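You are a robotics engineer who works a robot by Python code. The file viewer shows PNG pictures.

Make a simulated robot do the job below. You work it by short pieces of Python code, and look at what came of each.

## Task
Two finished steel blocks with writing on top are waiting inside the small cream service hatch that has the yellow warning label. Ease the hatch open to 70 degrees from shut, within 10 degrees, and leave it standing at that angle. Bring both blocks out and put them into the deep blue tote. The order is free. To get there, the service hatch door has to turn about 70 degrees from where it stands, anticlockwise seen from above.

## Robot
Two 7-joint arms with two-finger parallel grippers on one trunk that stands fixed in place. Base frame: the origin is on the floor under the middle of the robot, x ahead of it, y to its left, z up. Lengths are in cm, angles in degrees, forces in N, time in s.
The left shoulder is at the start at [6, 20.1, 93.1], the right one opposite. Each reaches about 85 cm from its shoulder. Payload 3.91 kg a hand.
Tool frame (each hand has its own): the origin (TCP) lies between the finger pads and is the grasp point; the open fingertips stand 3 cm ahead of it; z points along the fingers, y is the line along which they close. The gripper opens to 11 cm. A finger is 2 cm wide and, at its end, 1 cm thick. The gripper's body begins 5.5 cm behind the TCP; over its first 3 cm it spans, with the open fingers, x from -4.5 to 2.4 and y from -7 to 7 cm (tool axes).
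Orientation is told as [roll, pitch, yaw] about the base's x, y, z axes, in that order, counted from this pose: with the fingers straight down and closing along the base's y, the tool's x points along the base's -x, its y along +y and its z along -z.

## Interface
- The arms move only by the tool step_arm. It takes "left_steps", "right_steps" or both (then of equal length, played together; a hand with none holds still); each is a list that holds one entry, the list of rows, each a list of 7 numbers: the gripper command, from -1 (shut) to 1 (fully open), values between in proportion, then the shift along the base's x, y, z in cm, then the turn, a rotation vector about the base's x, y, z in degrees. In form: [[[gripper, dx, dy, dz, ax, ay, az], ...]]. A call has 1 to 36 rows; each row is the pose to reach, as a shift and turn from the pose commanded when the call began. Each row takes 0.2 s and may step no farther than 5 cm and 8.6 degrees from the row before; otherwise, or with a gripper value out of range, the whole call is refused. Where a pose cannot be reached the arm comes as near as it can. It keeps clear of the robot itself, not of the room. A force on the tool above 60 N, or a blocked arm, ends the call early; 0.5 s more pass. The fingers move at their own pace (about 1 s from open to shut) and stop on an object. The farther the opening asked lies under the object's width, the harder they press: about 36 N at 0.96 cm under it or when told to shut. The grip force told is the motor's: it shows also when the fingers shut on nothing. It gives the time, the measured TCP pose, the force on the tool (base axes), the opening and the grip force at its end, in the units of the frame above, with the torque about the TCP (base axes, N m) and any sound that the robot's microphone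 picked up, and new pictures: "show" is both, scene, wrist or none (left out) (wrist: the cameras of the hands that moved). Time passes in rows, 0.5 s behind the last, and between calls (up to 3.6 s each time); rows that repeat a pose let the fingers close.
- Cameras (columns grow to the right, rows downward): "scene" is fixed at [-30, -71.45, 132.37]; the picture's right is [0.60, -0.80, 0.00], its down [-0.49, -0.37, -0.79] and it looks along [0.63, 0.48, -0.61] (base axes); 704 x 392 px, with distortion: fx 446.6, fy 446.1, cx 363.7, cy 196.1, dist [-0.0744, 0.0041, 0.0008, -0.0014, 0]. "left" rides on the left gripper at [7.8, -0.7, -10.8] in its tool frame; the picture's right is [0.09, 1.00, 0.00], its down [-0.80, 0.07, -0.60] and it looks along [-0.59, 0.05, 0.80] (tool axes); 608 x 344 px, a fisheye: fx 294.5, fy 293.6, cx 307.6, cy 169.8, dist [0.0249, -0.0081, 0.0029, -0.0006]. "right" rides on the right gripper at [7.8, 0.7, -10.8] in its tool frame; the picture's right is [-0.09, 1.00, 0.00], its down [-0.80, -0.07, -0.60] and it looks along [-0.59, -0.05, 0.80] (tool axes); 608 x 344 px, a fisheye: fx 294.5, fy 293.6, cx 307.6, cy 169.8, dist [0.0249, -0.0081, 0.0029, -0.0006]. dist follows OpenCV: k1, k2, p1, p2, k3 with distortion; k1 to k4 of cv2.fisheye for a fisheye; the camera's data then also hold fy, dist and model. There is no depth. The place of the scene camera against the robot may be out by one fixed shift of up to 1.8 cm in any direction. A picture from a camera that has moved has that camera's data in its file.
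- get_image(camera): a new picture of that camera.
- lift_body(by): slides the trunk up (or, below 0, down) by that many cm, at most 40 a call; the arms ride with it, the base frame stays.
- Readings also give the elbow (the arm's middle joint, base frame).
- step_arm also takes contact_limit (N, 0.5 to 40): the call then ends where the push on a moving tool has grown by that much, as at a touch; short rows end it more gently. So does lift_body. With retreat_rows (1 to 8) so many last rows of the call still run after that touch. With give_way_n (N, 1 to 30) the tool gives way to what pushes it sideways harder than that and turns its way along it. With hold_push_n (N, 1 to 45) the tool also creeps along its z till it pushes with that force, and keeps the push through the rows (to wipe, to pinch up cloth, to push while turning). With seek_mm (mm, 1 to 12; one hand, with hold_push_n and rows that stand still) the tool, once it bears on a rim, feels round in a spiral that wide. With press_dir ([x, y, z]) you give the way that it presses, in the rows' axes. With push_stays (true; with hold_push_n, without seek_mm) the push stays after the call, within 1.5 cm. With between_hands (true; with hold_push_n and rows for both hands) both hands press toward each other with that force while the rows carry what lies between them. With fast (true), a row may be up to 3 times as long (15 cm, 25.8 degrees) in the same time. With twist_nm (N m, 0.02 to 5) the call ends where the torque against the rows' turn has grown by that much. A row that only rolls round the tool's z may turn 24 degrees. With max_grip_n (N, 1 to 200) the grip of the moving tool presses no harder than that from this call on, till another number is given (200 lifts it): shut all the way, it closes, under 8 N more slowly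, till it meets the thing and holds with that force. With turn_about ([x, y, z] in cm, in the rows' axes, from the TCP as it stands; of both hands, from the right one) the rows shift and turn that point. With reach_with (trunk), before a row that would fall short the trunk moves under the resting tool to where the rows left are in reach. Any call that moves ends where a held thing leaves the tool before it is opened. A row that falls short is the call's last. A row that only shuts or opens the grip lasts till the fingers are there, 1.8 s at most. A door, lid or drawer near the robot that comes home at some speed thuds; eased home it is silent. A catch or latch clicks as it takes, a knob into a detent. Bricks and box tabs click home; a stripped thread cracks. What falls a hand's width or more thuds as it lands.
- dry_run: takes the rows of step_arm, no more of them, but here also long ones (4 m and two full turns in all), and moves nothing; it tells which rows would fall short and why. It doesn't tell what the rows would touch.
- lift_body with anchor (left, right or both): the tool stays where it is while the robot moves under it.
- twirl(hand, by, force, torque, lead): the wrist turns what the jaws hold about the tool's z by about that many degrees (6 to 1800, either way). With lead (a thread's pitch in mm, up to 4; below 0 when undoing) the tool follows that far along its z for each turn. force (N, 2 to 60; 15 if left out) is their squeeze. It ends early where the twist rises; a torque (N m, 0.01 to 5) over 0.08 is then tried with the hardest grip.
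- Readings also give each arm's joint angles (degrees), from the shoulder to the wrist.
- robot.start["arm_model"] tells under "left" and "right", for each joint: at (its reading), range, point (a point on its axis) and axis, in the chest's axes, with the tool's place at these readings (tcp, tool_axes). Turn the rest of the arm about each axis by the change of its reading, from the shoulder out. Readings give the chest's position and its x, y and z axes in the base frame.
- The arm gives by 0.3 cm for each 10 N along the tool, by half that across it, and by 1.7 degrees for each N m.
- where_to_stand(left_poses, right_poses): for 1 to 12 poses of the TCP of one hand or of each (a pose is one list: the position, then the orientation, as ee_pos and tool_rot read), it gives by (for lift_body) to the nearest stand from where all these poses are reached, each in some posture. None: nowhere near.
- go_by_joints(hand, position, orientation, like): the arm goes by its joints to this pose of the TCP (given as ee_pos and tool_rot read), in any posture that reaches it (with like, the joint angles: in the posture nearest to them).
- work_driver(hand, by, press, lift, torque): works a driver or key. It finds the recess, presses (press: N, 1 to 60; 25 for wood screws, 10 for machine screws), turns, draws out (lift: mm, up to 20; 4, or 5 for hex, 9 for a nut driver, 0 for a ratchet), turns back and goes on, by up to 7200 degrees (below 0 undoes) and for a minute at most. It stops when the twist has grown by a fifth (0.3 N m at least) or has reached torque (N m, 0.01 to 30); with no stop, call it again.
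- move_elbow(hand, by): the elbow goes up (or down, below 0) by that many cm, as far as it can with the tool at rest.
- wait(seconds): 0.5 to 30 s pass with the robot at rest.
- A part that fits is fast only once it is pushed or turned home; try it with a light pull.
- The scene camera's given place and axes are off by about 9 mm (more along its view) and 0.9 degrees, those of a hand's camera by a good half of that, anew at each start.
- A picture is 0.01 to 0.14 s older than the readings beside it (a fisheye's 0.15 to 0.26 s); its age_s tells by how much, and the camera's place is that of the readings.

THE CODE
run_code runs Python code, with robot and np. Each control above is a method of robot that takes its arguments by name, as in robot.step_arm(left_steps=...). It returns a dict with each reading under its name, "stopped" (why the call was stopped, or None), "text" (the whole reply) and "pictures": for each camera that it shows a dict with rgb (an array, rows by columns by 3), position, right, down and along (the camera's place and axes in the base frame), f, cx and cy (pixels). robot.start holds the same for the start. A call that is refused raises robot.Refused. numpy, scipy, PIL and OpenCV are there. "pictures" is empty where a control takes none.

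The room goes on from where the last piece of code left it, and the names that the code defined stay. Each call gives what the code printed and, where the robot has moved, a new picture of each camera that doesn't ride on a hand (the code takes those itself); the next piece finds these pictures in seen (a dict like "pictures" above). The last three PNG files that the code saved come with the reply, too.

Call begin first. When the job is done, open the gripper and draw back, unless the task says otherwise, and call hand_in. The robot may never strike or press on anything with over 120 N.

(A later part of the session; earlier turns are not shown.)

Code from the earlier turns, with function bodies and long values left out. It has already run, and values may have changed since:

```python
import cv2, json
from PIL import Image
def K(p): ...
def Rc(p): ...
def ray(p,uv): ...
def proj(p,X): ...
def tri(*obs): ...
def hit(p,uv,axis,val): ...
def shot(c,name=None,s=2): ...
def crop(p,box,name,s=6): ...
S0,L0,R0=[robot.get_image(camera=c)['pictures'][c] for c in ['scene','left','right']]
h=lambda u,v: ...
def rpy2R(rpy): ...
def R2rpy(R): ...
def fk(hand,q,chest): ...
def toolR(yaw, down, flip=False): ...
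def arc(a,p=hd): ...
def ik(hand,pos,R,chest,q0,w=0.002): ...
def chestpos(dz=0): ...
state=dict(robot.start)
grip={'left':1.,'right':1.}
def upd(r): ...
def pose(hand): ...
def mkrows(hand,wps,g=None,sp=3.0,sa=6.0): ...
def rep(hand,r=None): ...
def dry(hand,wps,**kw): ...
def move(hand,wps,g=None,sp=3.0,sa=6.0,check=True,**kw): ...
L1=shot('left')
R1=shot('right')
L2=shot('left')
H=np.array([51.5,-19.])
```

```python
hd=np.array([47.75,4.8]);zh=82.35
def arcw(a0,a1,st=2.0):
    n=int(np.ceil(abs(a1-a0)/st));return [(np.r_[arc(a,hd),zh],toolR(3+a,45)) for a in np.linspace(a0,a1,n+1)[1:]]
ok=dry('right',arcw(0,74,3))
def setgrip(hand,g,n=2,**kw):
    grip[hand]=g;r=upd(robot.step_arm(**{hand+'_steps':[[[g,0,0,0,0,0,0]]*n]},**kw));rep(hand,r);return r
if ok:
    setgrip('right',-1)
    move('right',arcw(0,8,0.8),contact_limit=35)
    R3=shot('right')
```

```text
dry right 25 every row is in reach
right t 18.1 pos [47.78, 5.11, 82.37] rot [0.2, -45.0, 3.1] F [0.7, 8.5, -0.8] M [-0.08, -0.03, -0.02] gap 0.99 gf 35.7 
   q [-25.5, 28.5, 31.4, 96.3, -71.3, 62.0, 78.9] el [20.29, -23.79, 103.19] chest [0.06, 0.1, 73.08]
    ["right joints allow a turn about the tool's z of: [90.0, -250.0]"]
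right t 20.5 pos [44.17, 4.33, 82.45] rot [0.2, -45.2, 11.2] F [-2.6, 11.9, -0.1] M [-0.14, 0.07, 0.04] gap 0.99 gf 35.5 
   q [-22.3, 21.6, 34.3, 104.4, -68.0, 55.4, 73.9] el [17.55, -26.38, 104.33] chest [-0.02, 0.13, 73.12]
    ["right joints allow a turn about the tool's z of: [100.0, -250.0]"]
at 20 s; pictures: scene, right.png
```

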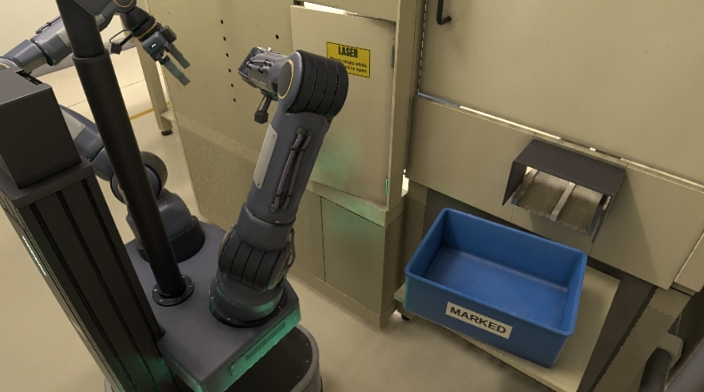

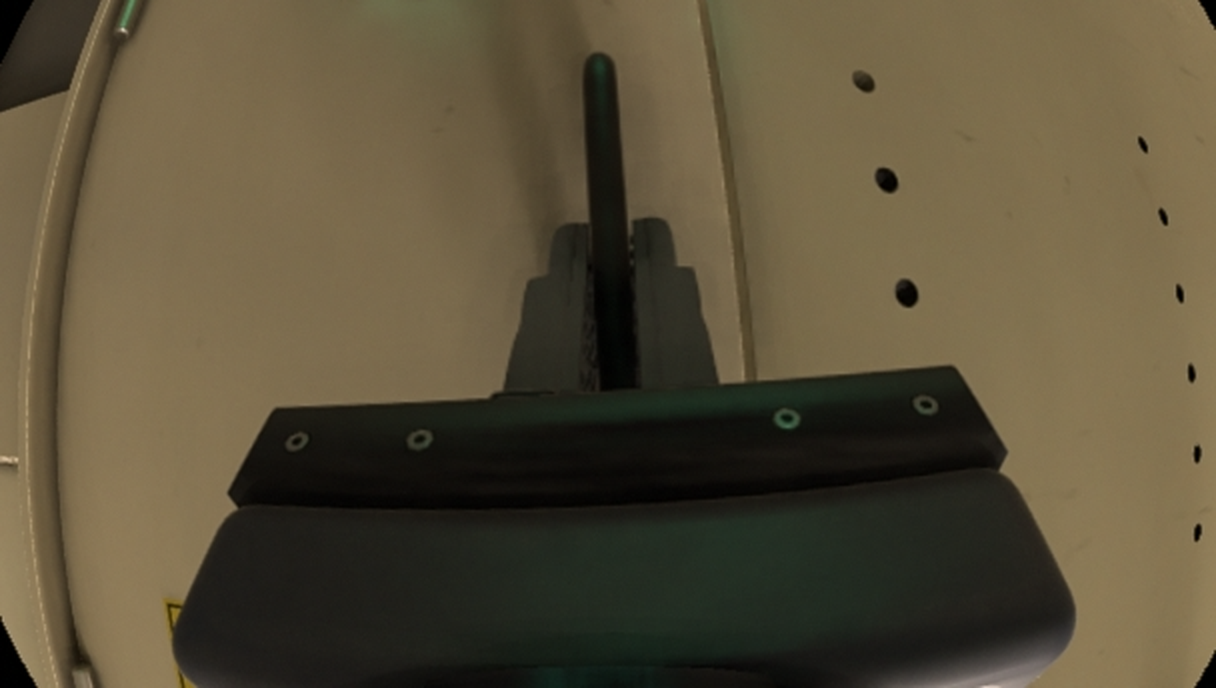

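```python
log=[(0,np.array([47.78,5.11]))]
def ang_now():
    p=pose('right')[0][:2]-H;q=np.array([47.78,5.11])-H
    return np.degrees(np.arctan2(q[0]*p[1]-q[1]*p[0],q@p))
def swing(a1):
    global hd
    a0=ang_now();p=pose('right')[0];F=np.array(state['right_wrist_force'])
    u=(p[:2]-H)/np.linalg.norm(p[:2]-H);fr=F[:2]@u
    n=int(np.ceil(abs(a1-a0)/1.2));w=[]
    for i,a in enumerate(np.linspace(a0,a1,n+1)[1:]):
        c,s=np.cos(np.radians(a-a0)),np.sin(np.radians(a-a0))
        w.append((np.r_[H+np.array([[c,-s],[s,c]])@(p[:2]-H)+u*fr*0.035*min(1,(i+1)/2),p[2]],toolR(3+a,45)))
    r=move('right',w,contact_limit=20)
    p=pose('right')[0];F=np.array(state['right_wrist_force']);u=(p[:2]-H)/np.linalg.norm(p[:2]-H)
    print('   angle',round(ang_now(),1),'radius',round(np.linalg.norm(p[:2]-H),2),'radial F',round(F[:2]@u,1))
    log.append((ang_now(),p[:2]));return r
for a in [20,35]:
    r=swing(a)
    if r['stopped']: break
R3=shot('right');L3=shot('left')
```

```text
right t 22.8 pos [39.76, 2.34, 82.4] rot [0.1, -44.9, 22.6] F [-2.8, 5.1, 0.1] M [0.3, -0.14, -0.04] gap 0.99 gf 36.3 
   q [-15.8, 11.2, 38.1, 113.5, -58.4, 45.1, 60.4] el [12.14, -29.7, 104.95] chest [-0.03, 0.08, 73.12]
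    ["right joints allow a turn about the tool's z of: [110.0, -240.0]"]
   angle 20.0 radius 24.36 radial F 5.8
right t 25.8 pos [34.63, -1.45, 82.46] rot [0.0, -44.8, 37.9] F [-0.6, 1.5, -0.3] M [-0.11, 0.2, 0.05] gap 0.99 gf 35.9 
   q [-9.4, -6.3, 33.6, 123.2, -22.9, 32.1, 15.9] el [2.39, -32.25, 104.41] chest [0.04, 0.11, 73.1]
    ["right joints allow a turn about the tool's z of: [220.0, -190.0]"]
   angle 35.1 radius 24.34 radial F 1.5
at 26 s; pictures: scene, right.png, left.png
```

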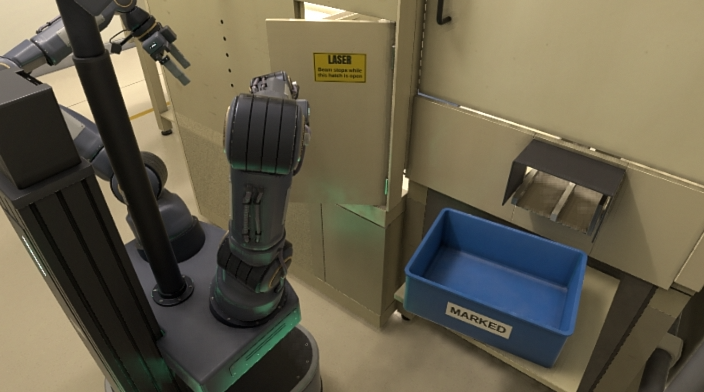

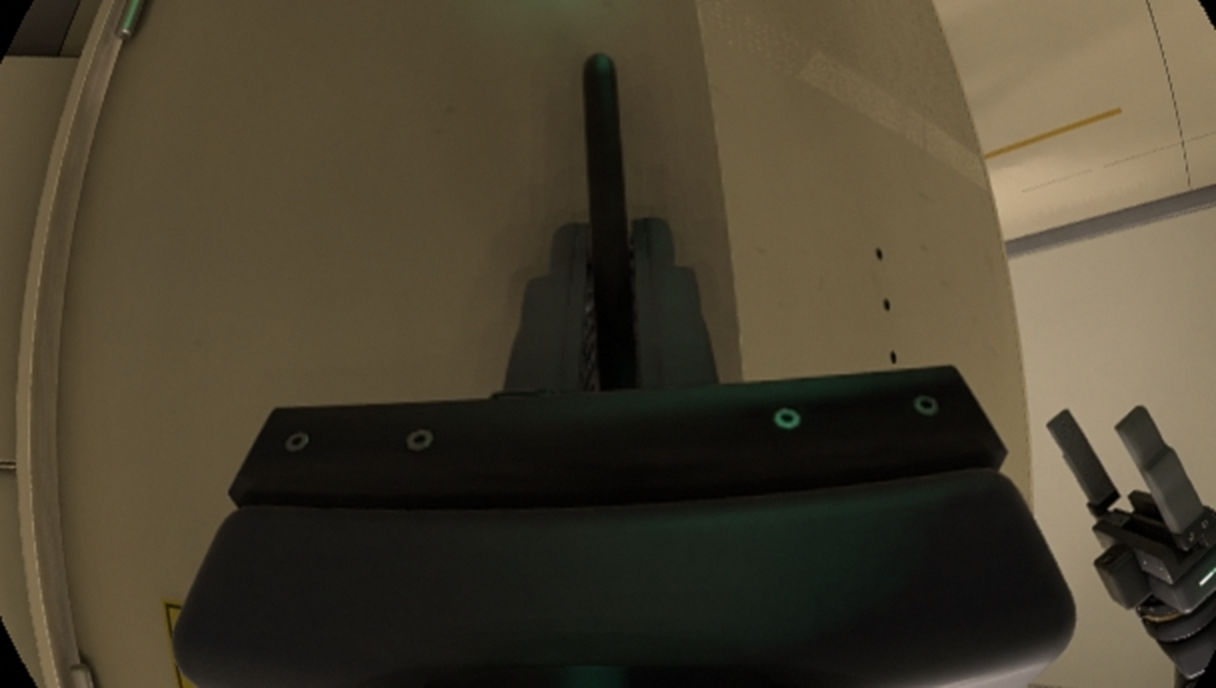

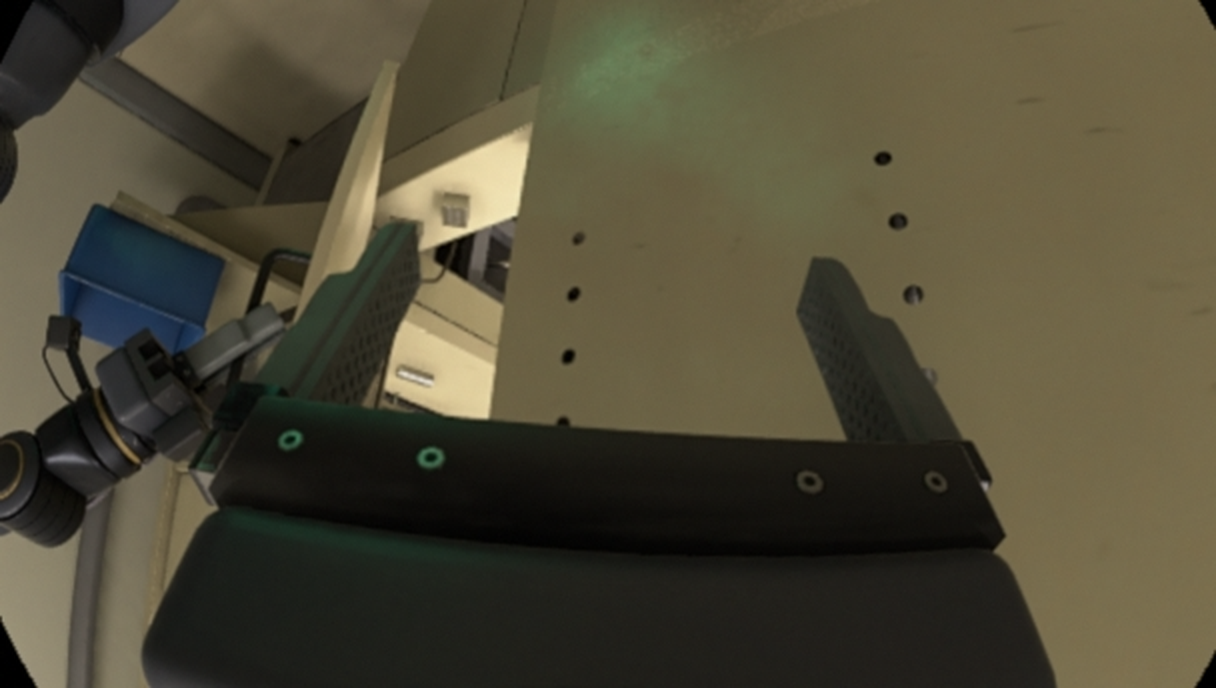

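```python
for a in [50,62,71]:
    r=swing(a)
    if r['stopped']: break
R4=shot('right');L4=shot('left')
```

```text
right t 28.9 pos [30.6, -6.18, 82.43] rot [0.2, -45.0, 52.8] F [-4.0, 1.9, 0.5] M [-0.01, -0.05, -0.02] gap 0.99 gf 36.4 
   q [-22.5, -18.2, 8.3, 127.8, 6.4, 39.4, -30.4] el [-3.95, -34.91, 101.96] chest [0.02, 0.1, 73.1]
    ["right joints allow a turn about the tool's z of: [250.0, -210.0]"]
   angle 49.7 radius 24.52 radial F 4.4
right t 31.6 pos [28.2, -10.96, 82.48] rot [-0.1, -45.1, 65.0] F [0.5, -0.7, -0.1] M [-0.09, 0.19, 0.08] gap 0.99 gf 36.0 
   q [-26.3, -24.3, -7.3, 127.1, 13.9, 53.4, -55.3] el [-6.48, -36.46, 99.94] chest [-0.07, 0.14, 73.0]
    ["right joints allow a turn about the tool's z of: [270.0, -190.0]"]
   angle 62.2 radius 24.65 radial F -0.7
right t 34.1 pos [27.19, -14.51, 82.42] rot [0.0, -45.0, 74.1] F [-2.1, 0.3, 0.7] M [0.28, 0.14, 0.05] gap 0.99 gf 35.5 
   q [-28.6, -25.2, -17.9, 124.0, 14.4, 64.4, -69.4] el [-6.36, -37.01, 99.34] chest [-0.08, 0.13, 73.0]
    ["right joints allow a turn about the tool's z of: [300.0, -180.0]"]
   angle 70.8 radius 24.72 radial F 2.1
at 34 s; pictures: scene, right.png, left.png
```

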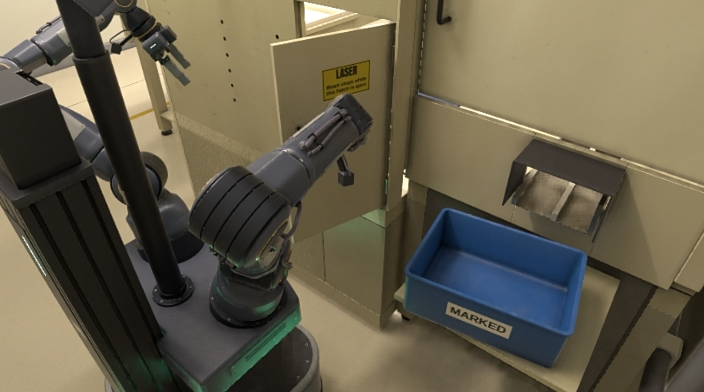

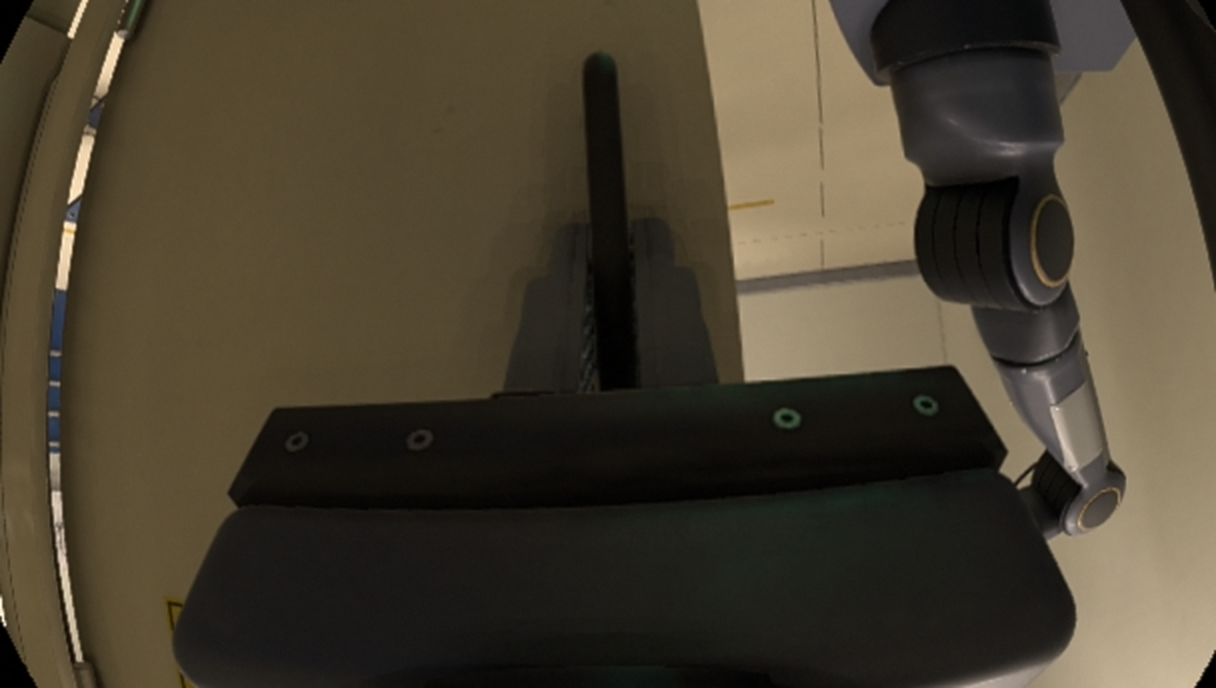

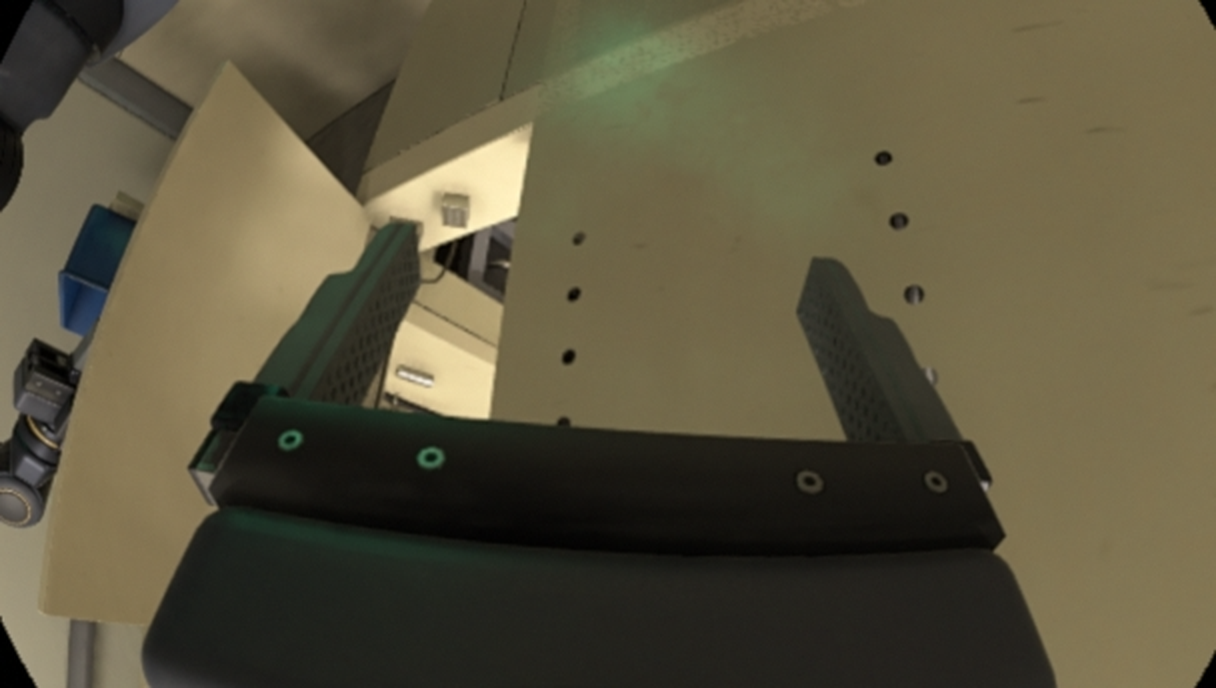

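```python
setgrip('right',-0.1,4)
p,R=pose('right')
move('right',[(p-9*R[:,2],None)],sp=1.2)
upd(robot.wait(seconds=2))
R5=shot('right');L5=shot('left')
```

```text
right t 35.7 pos [27.39, -14.67, 82.36] rot [-0.3, -44.9, 74.3] F [0.9, 0.1, 0.5] M [-0.05, -0.02, 0.02] gap 5.0 gf 0.1 
   q [-28.6, -25.1, -17.9, 123.9, 14.3, 64.4, -69.5] el [-6.36, -37.01, 99.34] chest [-0.07, 0.13, 73.0]
    ["right joints allow a turn about the tool's z of: [300.0, -180.0]"]
right t 37.7 pos [25.45, -20.72, 88.86] rot [-0.3, -44.9, 74.3] F [0.3, 1.0, 0.1] M [0.05, 0.02, 0.0] gap 5.0 gf 0.0 
   q [-26.8, -30.3, -19.7, 111.0, 11.4, 82.5, -67.9] el [-9.17, -37.35, 97.89] chest [-0.08, 0.12, 73.0]
    ["right joints allow a turn about the tool's z of: [290.0, -180.0]"]
at 40 s; pictures: scene, right.png, left.png
```

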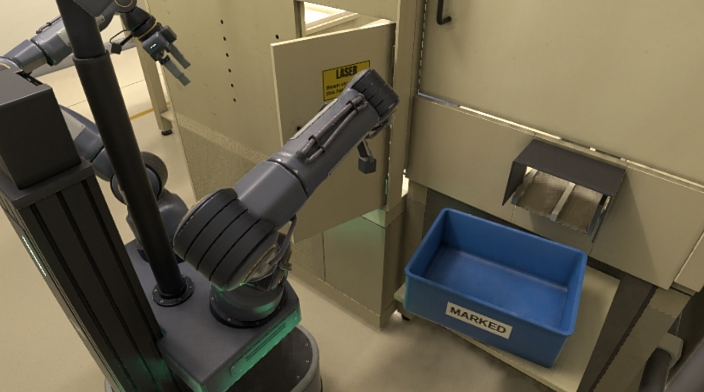

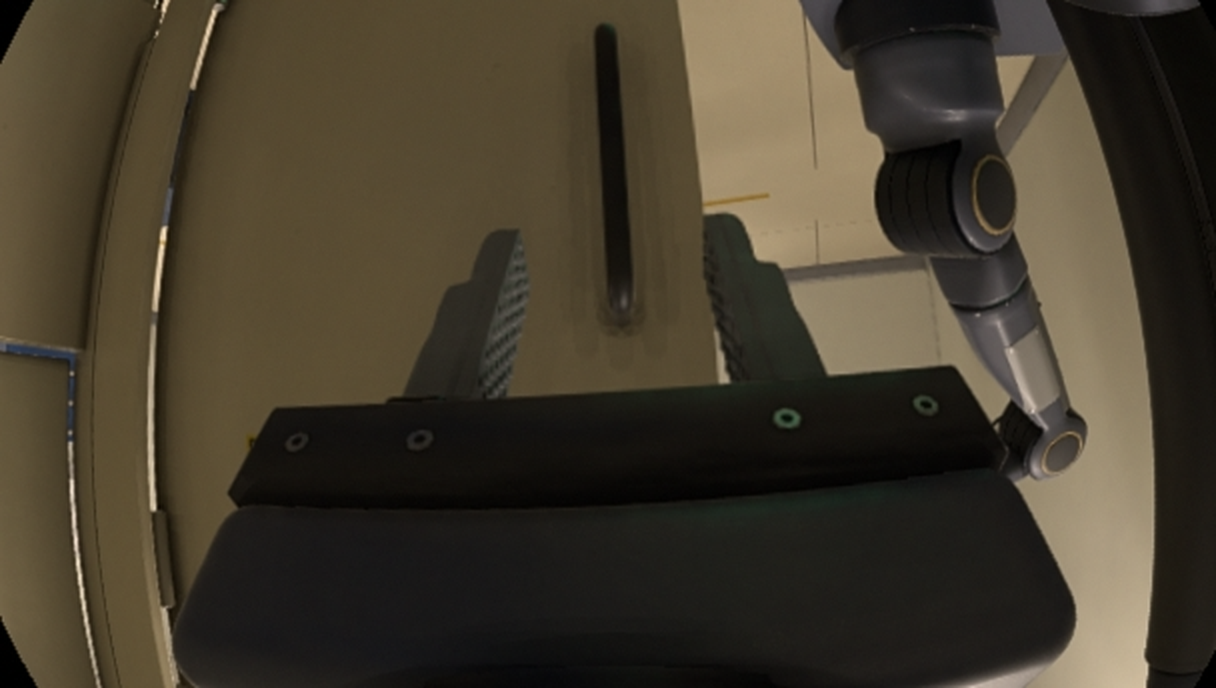

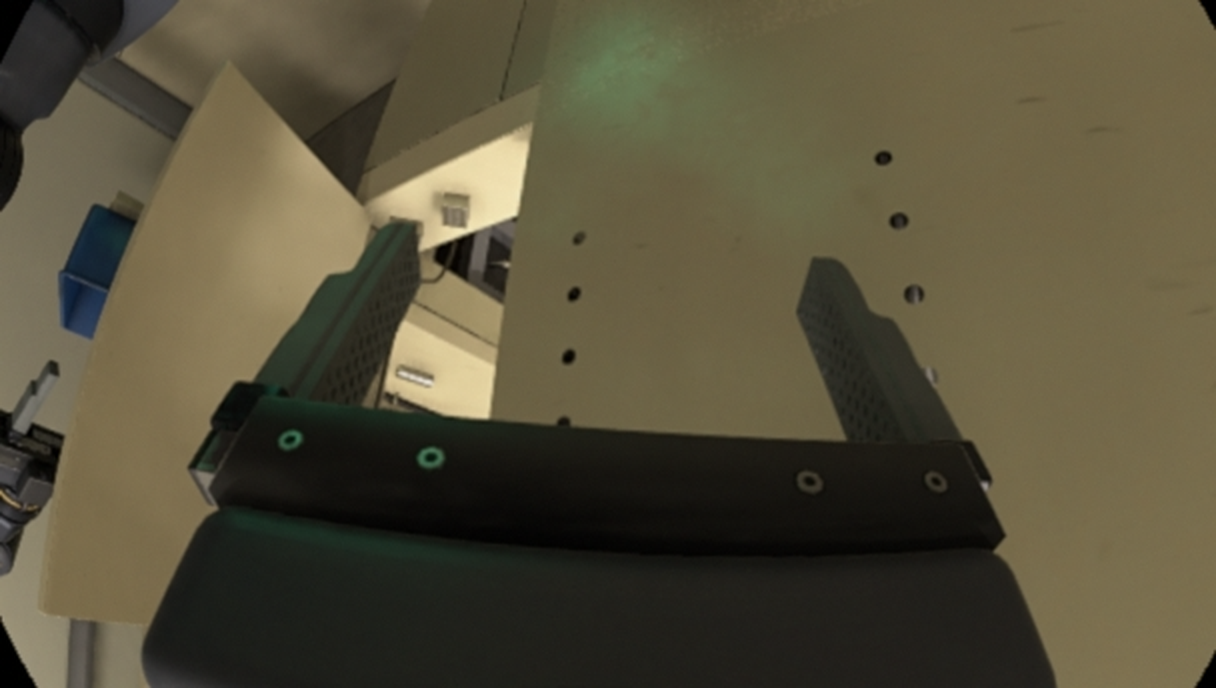

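```python
move('right',[([27,-32,92],toolR(55,60)),([32,-42,92],toolR(10,85))],g=1)
move('left',[([36,20,88],toolR(-25,60)),([42,5,82],toolR(-15,58))],sp=2.5)
L6=shot('left');R6=shot('right')
```

```text
right t 42.9 pos [32.19, -42.17, 91.78] rot [-0.3, -4.9, 10.2] F [0.4, 0.4, -0.3] M [0.03, 0.01, 0.01] gap 10.97 gf 0.1 
   q [-4.3, -6.7, -17.6, 75.9, -20.0, 100.1, -29.7] el [2.22, -31.76, 104.49] chest [-0.04, 0.11, 73.0]
    ["right joints allow a turn about the tool's z of: [200.0, -140.0]"]
left t 46.6 pos [42.11, 5.0, 82.14] rot [0.0, -32.1, -15.4] F [0.3, 0.4, -0.3] M [0.0, -0.01, -0.01] gap 10.98 gf 0.0 
   q [-37.2, 7.4, 1.7, 107.1, -34.8, 51.6, 36.7] el [9.56, 29.31, 105.33] chest [0.07, -0.09, 72.96]
    ["left joints allow a turn about the tool's z of: [210.0, -140.0]"]
at 47 s; pictures: scene, left.png, right.png
```

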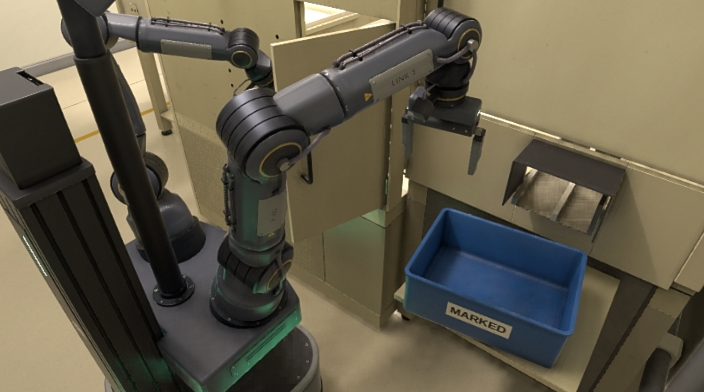

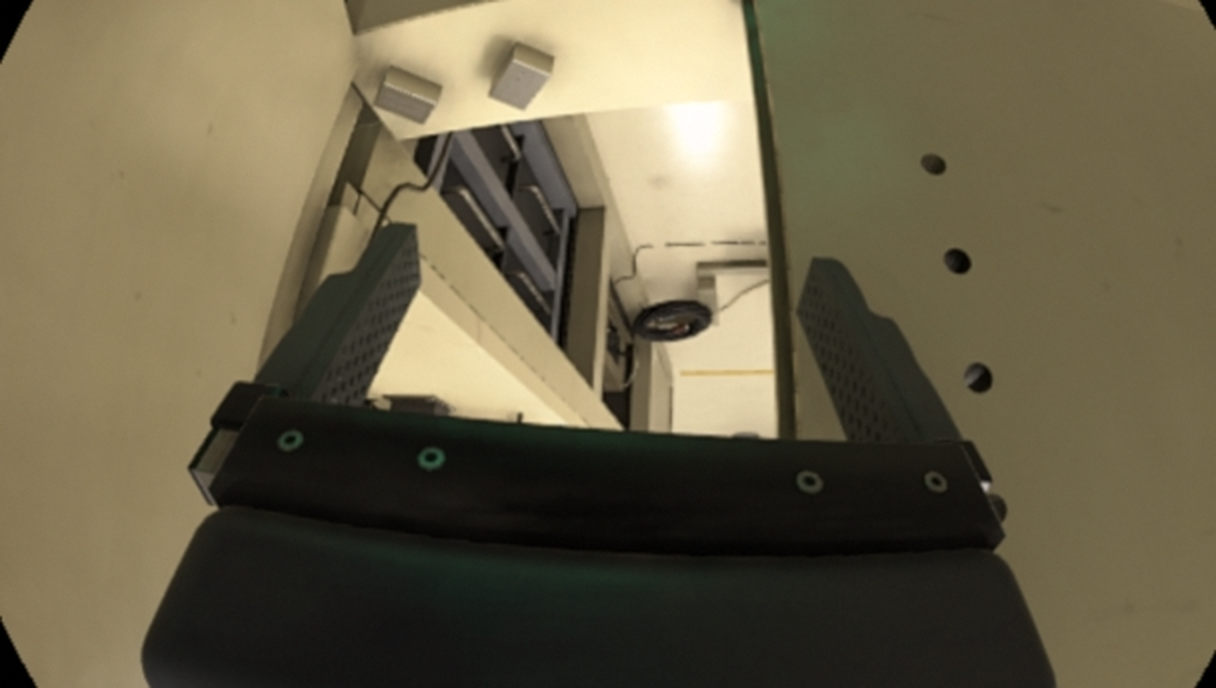

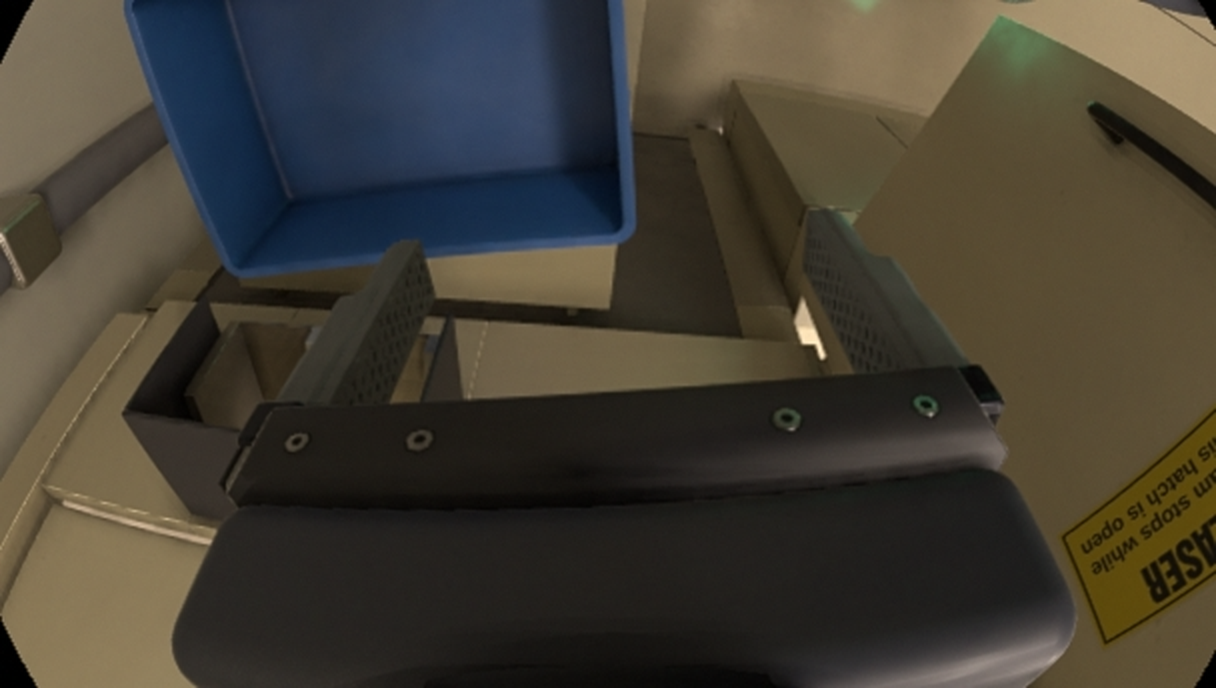

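```python
print('blk A',*tri((L5,h(455,217)),(L6,h(519,85))))
move('left',[([45,-2,77],toolR(-10,65)),([50,-3,71],toolR(-10,68))],sp=1.5,contact_limit=10)
L7=shot('left')
crop(L7,(150,0,380,150),'a',6)
```

```text
blk A [56.59 -5.87 57.03] [0.14 0.14]
left t 53.8 pos [50.0, -3.06, 70.9] rot [0.1, -21.9, -9.6] F [0.0, -0.3, 0.2] M [-0.01, -0.01, 0.0] gap 10.98 gf 0.1 
   q [-36.7, 36.3, -1.3, 91.1, -33.6, 48.5, 44.0] el [22.14, 18.23, 102.49] chest [0.11, -0.22, 73.05]
    ["left joints allow a turn about the tool's z of: [230.0, -190.0]"]
at 54 s; pictures: scene, left.png, a.png
```

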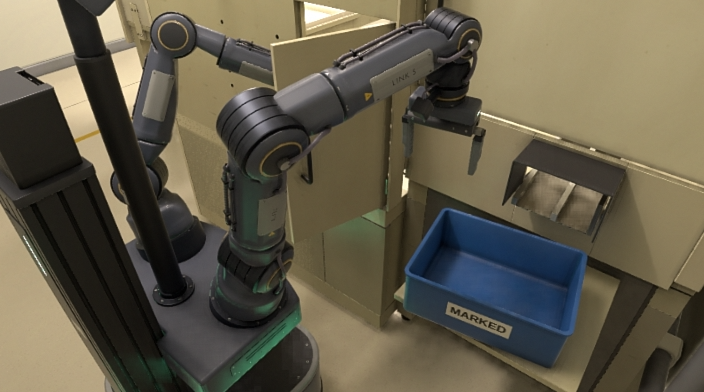

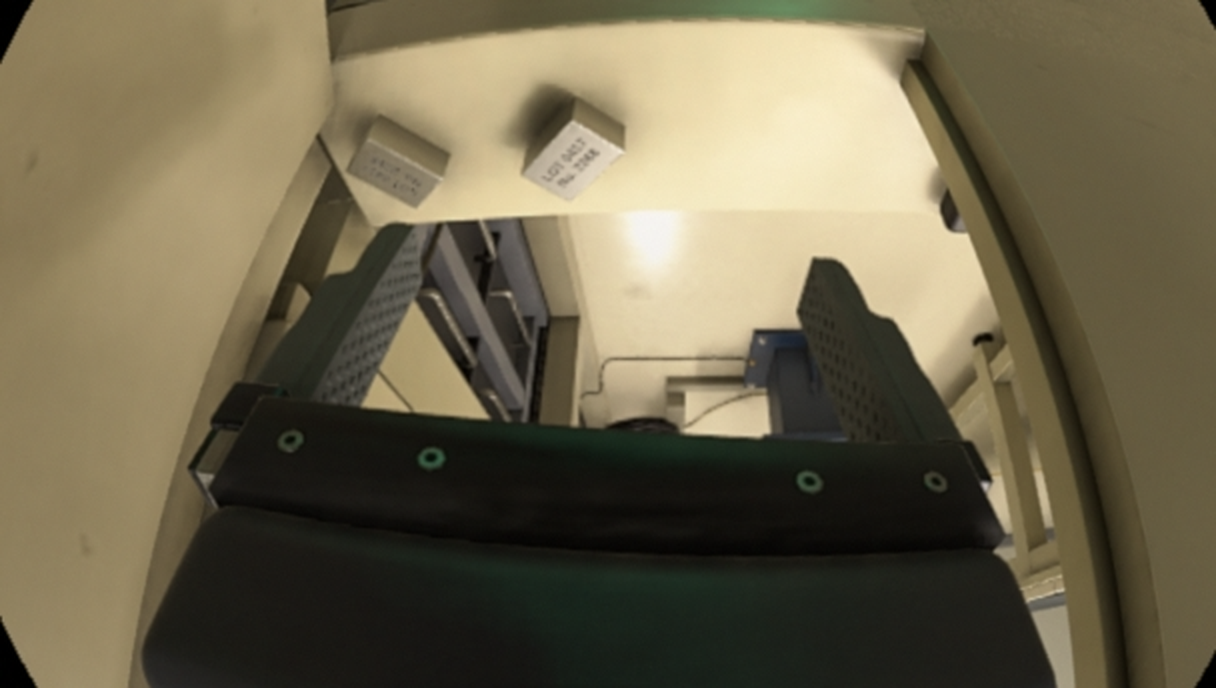

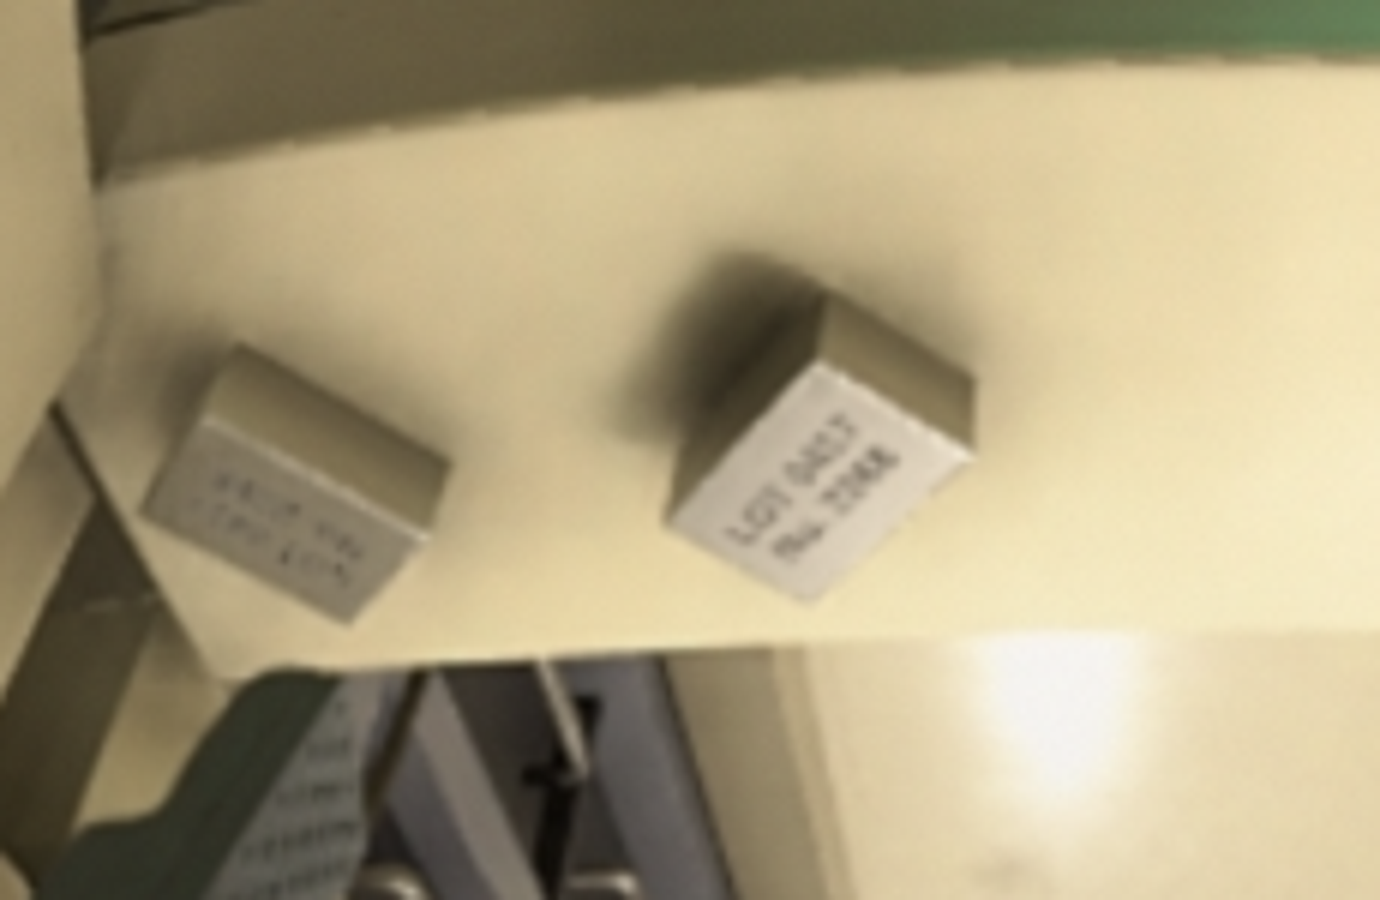

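```python
crop(L6,(160,0,310,90),'a',8);crop(L5,(180,80,270,140),'b',10)
```

```text
at 54 s; pictures: a.png, b.png
```

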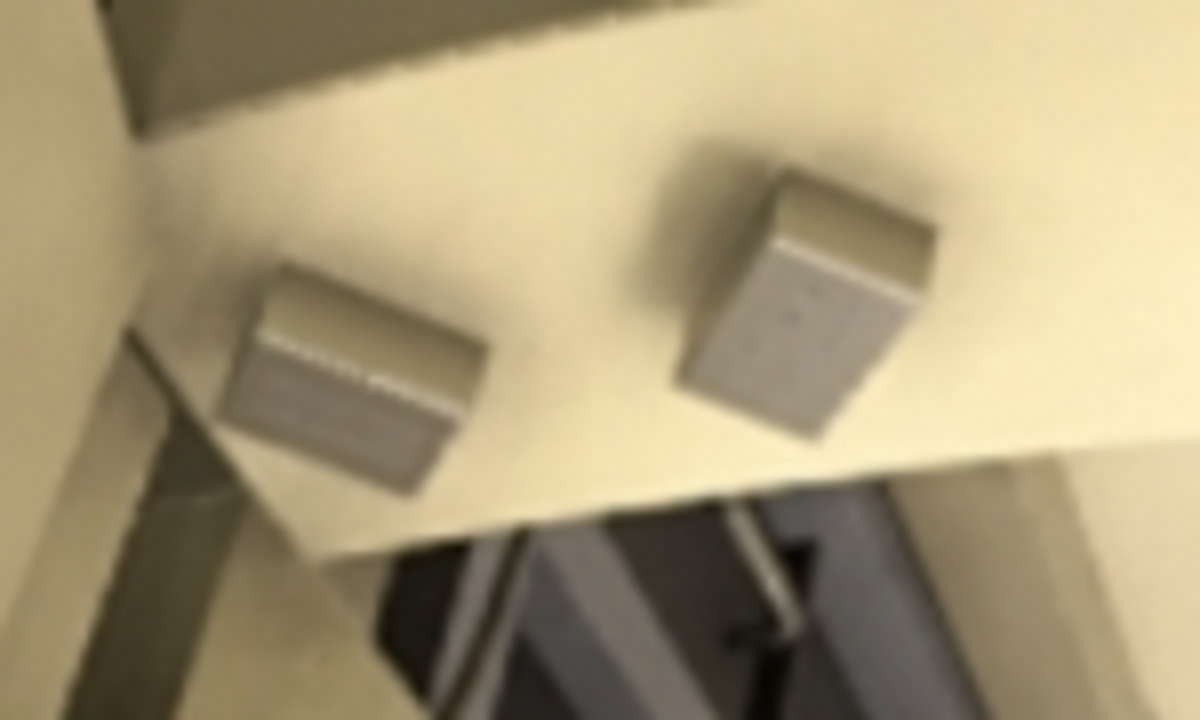

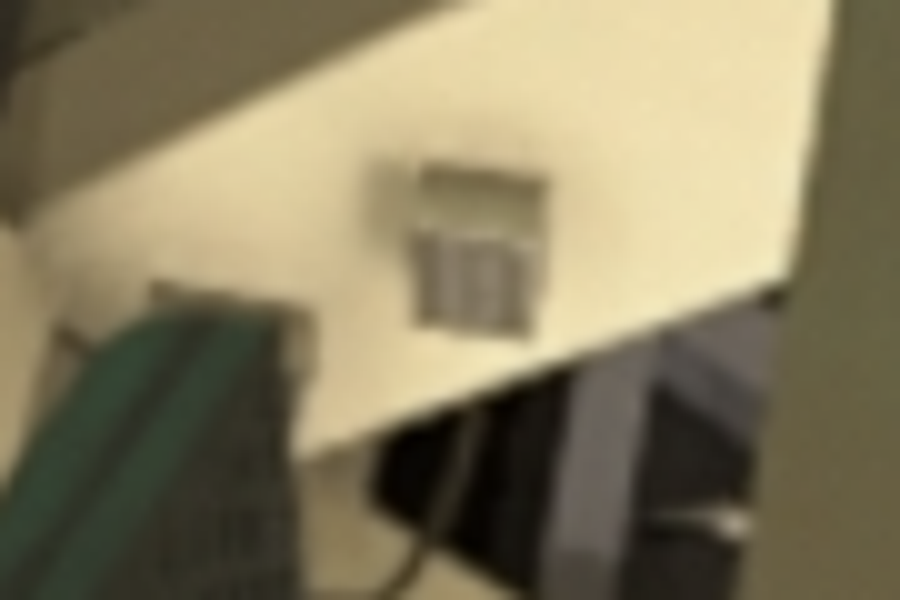

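```python
def cp(x0,y0,s): return lambda u,v:(x0+(u+.5)/s-.5,y0+(v+.5)/s-.5)
c7=cp(150,0,6);c6=cp(160,0,8);c5=cp(180,80,10)
G={'A1':[(L7,c7(820,362)),(L6,c6(775,238)),(L5,c5(415,232))],
'A2':[(L7,c7(973,457)),(L6,c6(921,302)),(L5,c5(543,243))],
'A3':[(L7,c7(812,605)),(L6,c6(818,443)),(L5,c5(531,340))],
'A4':[(L7,c7(665,524)),(L6,c6(675,383)),(L5,c5(413,326))],
'A1b':[(L7,c7(828,288)),(L6,c6(787,168)),(L5,c5(420,163))],
'A2b':[(L7,c7(976,378)),(L6,c6(939,228)),(L5,c5(549,176))],
'B1':[(L7,c7(207,418)),(L6,c6(259,332))],
'B2':[(L7,c7(430,538)),(L6,c6(465,415))],
'B3':[(L7,c7(351,626)),(L6,c6(414,498))],
'B4':[(L7,c7(141,514)),(L6,c6(217,418))],
'B1b':[(L7,c7(238,342)),(L6,c6(283,262)),(L5,c5(152,283))],
'B2b':[(L7,c7(453,463)),(L6,c6(491,347)),(L5,c5(315,310))],
'shelf far right':[(L7,c7(218,680)),(L6,c6(315,562))],
'shelf right/door':[(L7,c7(55,402)),(L6,c6(130,327)),(L5,c5(58,325))],
}
P={}
for k,v in G.items():
    P[k],e=tri(*v);print(k,P[k],e)
S1=seen['scene']
print('door top tip',*tri((S1,(271.5,44)),(L5,h(44,610))))
print('door bottom tip',*tri((S1,(296,258)),(L5,h(226,63)),(R6,h(1000,16))))
print('tote FL',*tri((S0,h(890,418)),(R0,h(510,105)),(R6,h(631,238))))
print('tote FR',*tri((S0,h(1172,508)),(R0,h(230,210)),(R6,h(236,274))))
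print('tote NR',*tri((S0,h(1143,670)),(R0,h(138,3))))
print('tote NL',hit(S0,h(812,543),2,69.6))
print('tote floor FR',*tri((R0,h(275,163)),(R6,h(291,200)),(S0,h(1133,570))))
print('tote floor FL',*tri((R0,h(497,85)),(R6,h(612,170)),(S0,h(882,490))))
```

```text
A1 [54.38 -5.7  56.88] [0.12 0.17 0.17]
A2 [56.51 -3.69 56.66] [0.12 0.09 0.19]
A3 [59.28 -6.53 56.9 ] [0.2  0.19 0.31]
A4 [57.28 -8.62 56.89] [0.19 0.19 0.27]
A1b [54.18 -5.71 55.13] [0.15 0.22 0.29]
A2b [56.27 -3.6  54.93] [0.14 0.19 0.24]
B1 [ 55.7  -16.96  54.98] [0.03 0.03]
B2 [ 57.95 -13.15  56.18] [0.03 0.03]
B3 [ 60.76 -15.9   55.29] [0.03 0.03]
B4 [ 59.29 -20.68  53.03] [0.05 0.05]
B1b [ 54.23 -15.82  54.74] [0.1  0.16 0.22]
B2b [ 57.24 -12.72  54.95] [0.13 0.17 0.23]
shelf far right [ 66.97 -23.1   50.37] [0.01 0.01]
shelf right/door [ 54.43 -19.54  54.96] [0.31 0.36 0.62]
door top tip [ 25.67  -7.92 104.35] [0.36 0.36]
door bottom tip [24.64 -9.94 53.46] [2.24 1.52 1.17]
tote FL [ 42.64 -39.95  69.96] [0.57 0.28 0.32]
tote FR [ 47.75 -69.53  69.36] [0.32 0.08 0.25]
tote NR [ 25.82 -72.9   69.48] [0.05 0.05]
tote NL [ 21.36 -42.73  69.6 ]
tote floor FR [ 46.36 -68.49  60.51] [0.22 0.14 0.33]
tote floor FL [ 41.96 -41.56  60.94] [1.49 0.56 1.66]
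at 54 s; pictures: none, as the robot has not moved
```

```python
for n in 'AB':
  for j in [0,1]:
    Q=np.array([hit(*G[n+str(i)][j],2,56.9) for i in (1,2,3,4)]);print(n,Q.mean(0),Q[:,:2].ravel(),[round(np.linalg.norm(Q[i]-Q[i-1]),2) for i in range(4)],[round(np.degrees(np.arctan2(*(Q[i]-Q[i-1])[1::-1])),0) for i in range(4)])
for k in ['shelf far right','shelf right/door']: print(k,[hit(*o,2,54.9) for o in G[k]])
for uv in [(925,30),(905,66),(940,212),(333,62),(700,20),(650,211)]: print(uv,hit(L7,h(*uv),2,54.9))
crop(L7,(90,0,240,200),'a',6)
```

```text
A [56.98 -6.22 56.9 ] [54.46 -5.79 56.46 -3.7  59.53 -6.64 57.49 -8.76] [np.float64(4.24), np.float64(2.9), np.float64(4.26), np.float64(2.94)] [np.float64(136.0), np.float64(46.0), np.float64(-44.0), np.float64(-134.0)]
A [56.93 -6.   56.9 ] [54.46 -5.55 56.4  -3.56 59.47 -6.43 57.41 -8.47] [np.float64(4.15), np.float64(2.77), np.float64(4.2), np.float64(2.9)] [np.float64(135.0), np.float64(46.0), np.float64(-43.0), np.float64(-135.0)]
B [ 56.74 -15.3   56.9 ] [ 54.27 -15.71  57.36 -12.79  59.25 -14.92  56.08 -17.78] [np.float64(2.75), np.float64(4.26), np.float64(2.85), np.float64(4.27)] [np.float64(131.0), np.float64(43.0), np.float64(-48.0), np.float64(-138.0)]
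B [ 56.66 -15.07  56.9 ] [ 54.2  -15.48  57.26 -12.66  59.16 -14.69  56.02 -17.46] [np.float64(2.69), np.float64(4.17), np.float64(2.78), np.float64(4.19)] [np.float64(133.0), np.float64(43.0), np.float64(-47.0), np.float64(-139.0)]
shelf far right [array([ 62.35, -19.62,  54.9 ]), array([ 62.42, -19.32,  54.9 ])]
shelf right/door [array([ 54.84, -19.8 ,  54.9 ]), array([ 54.86, -19.52,  54.9 ]), array([ 53.7 , -19.29,  54.9 ])]
(925, 30) [50.75  9.97 54.9 ]
(905, 66) [52.77  9.45 54.9 ]
(940, 212) [62.49 14.45 54.9 ]
(333, 62) [ 50.78 -17.01  54.9 ]
(700, 20) [50.79 -0.11 54.9 ]
(650, 211) [62.5  -2.75 54.9 ]
at 54 s; pictures: a.png
```

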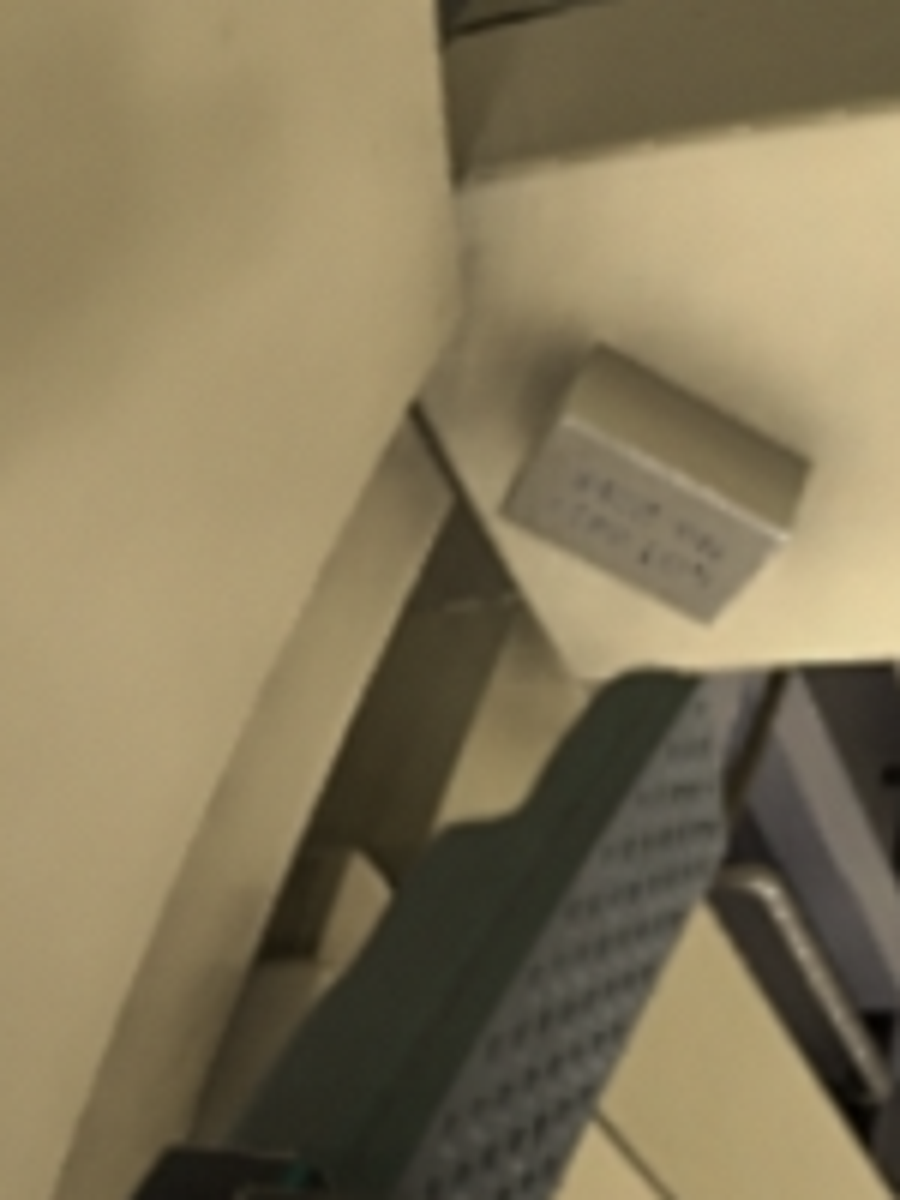

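```python
def toolcam(hand,p):
    P0,R=pose(hand);q=dict(p);q['position']=R.T@(np.array(p['position'])-P0)
    for k in('right','down','along'): q[k]=R.T@np.array(p[k])
    return q
for hand,p in (('left',L7),('right',R6)):
    q=toolcam(hand,p);print(q['position'],q['along'])
    pts=[[x,y,3] for y in(-5.5,5.5) for x in(1,-1)]
    print(proj(q,pts))
    im=cv2.resize(p['rgb'][90:220,130:480],None,fx=4,fy=4,interpolation=cv2.INTER_CUBIC)
    im=(255*(im/255.)**0.6).astype(np.uint8)
    for u,v in proj(q,pts+[[x,y,0] for y in(-5.5,5.5) for x in(1,-1)]): cv2.circle(im,(int((u-130+.5)*4),int((v-90+.5)*4)),3,(255,0,0),-1)
    Image.fromarray(im).save(hand+'_tips.png')
```

```text
[  7.75  -0.67 -10.86] [-0.59  0.05  0.8 ]
[[206.5  110.58]
 [209.67 142.39]
 [409.21 126.48]
 [400.24 156.42]]
[  7.82   0.72 -10.91] [-0.6  -0.05  0.8 ]
[[205.31 125.16]
 [214.04 154.97]
 [407.1  110.87]
 [403.75 142.47]]
at 54 s; pictures: left_tips.png, right_tips.png
```

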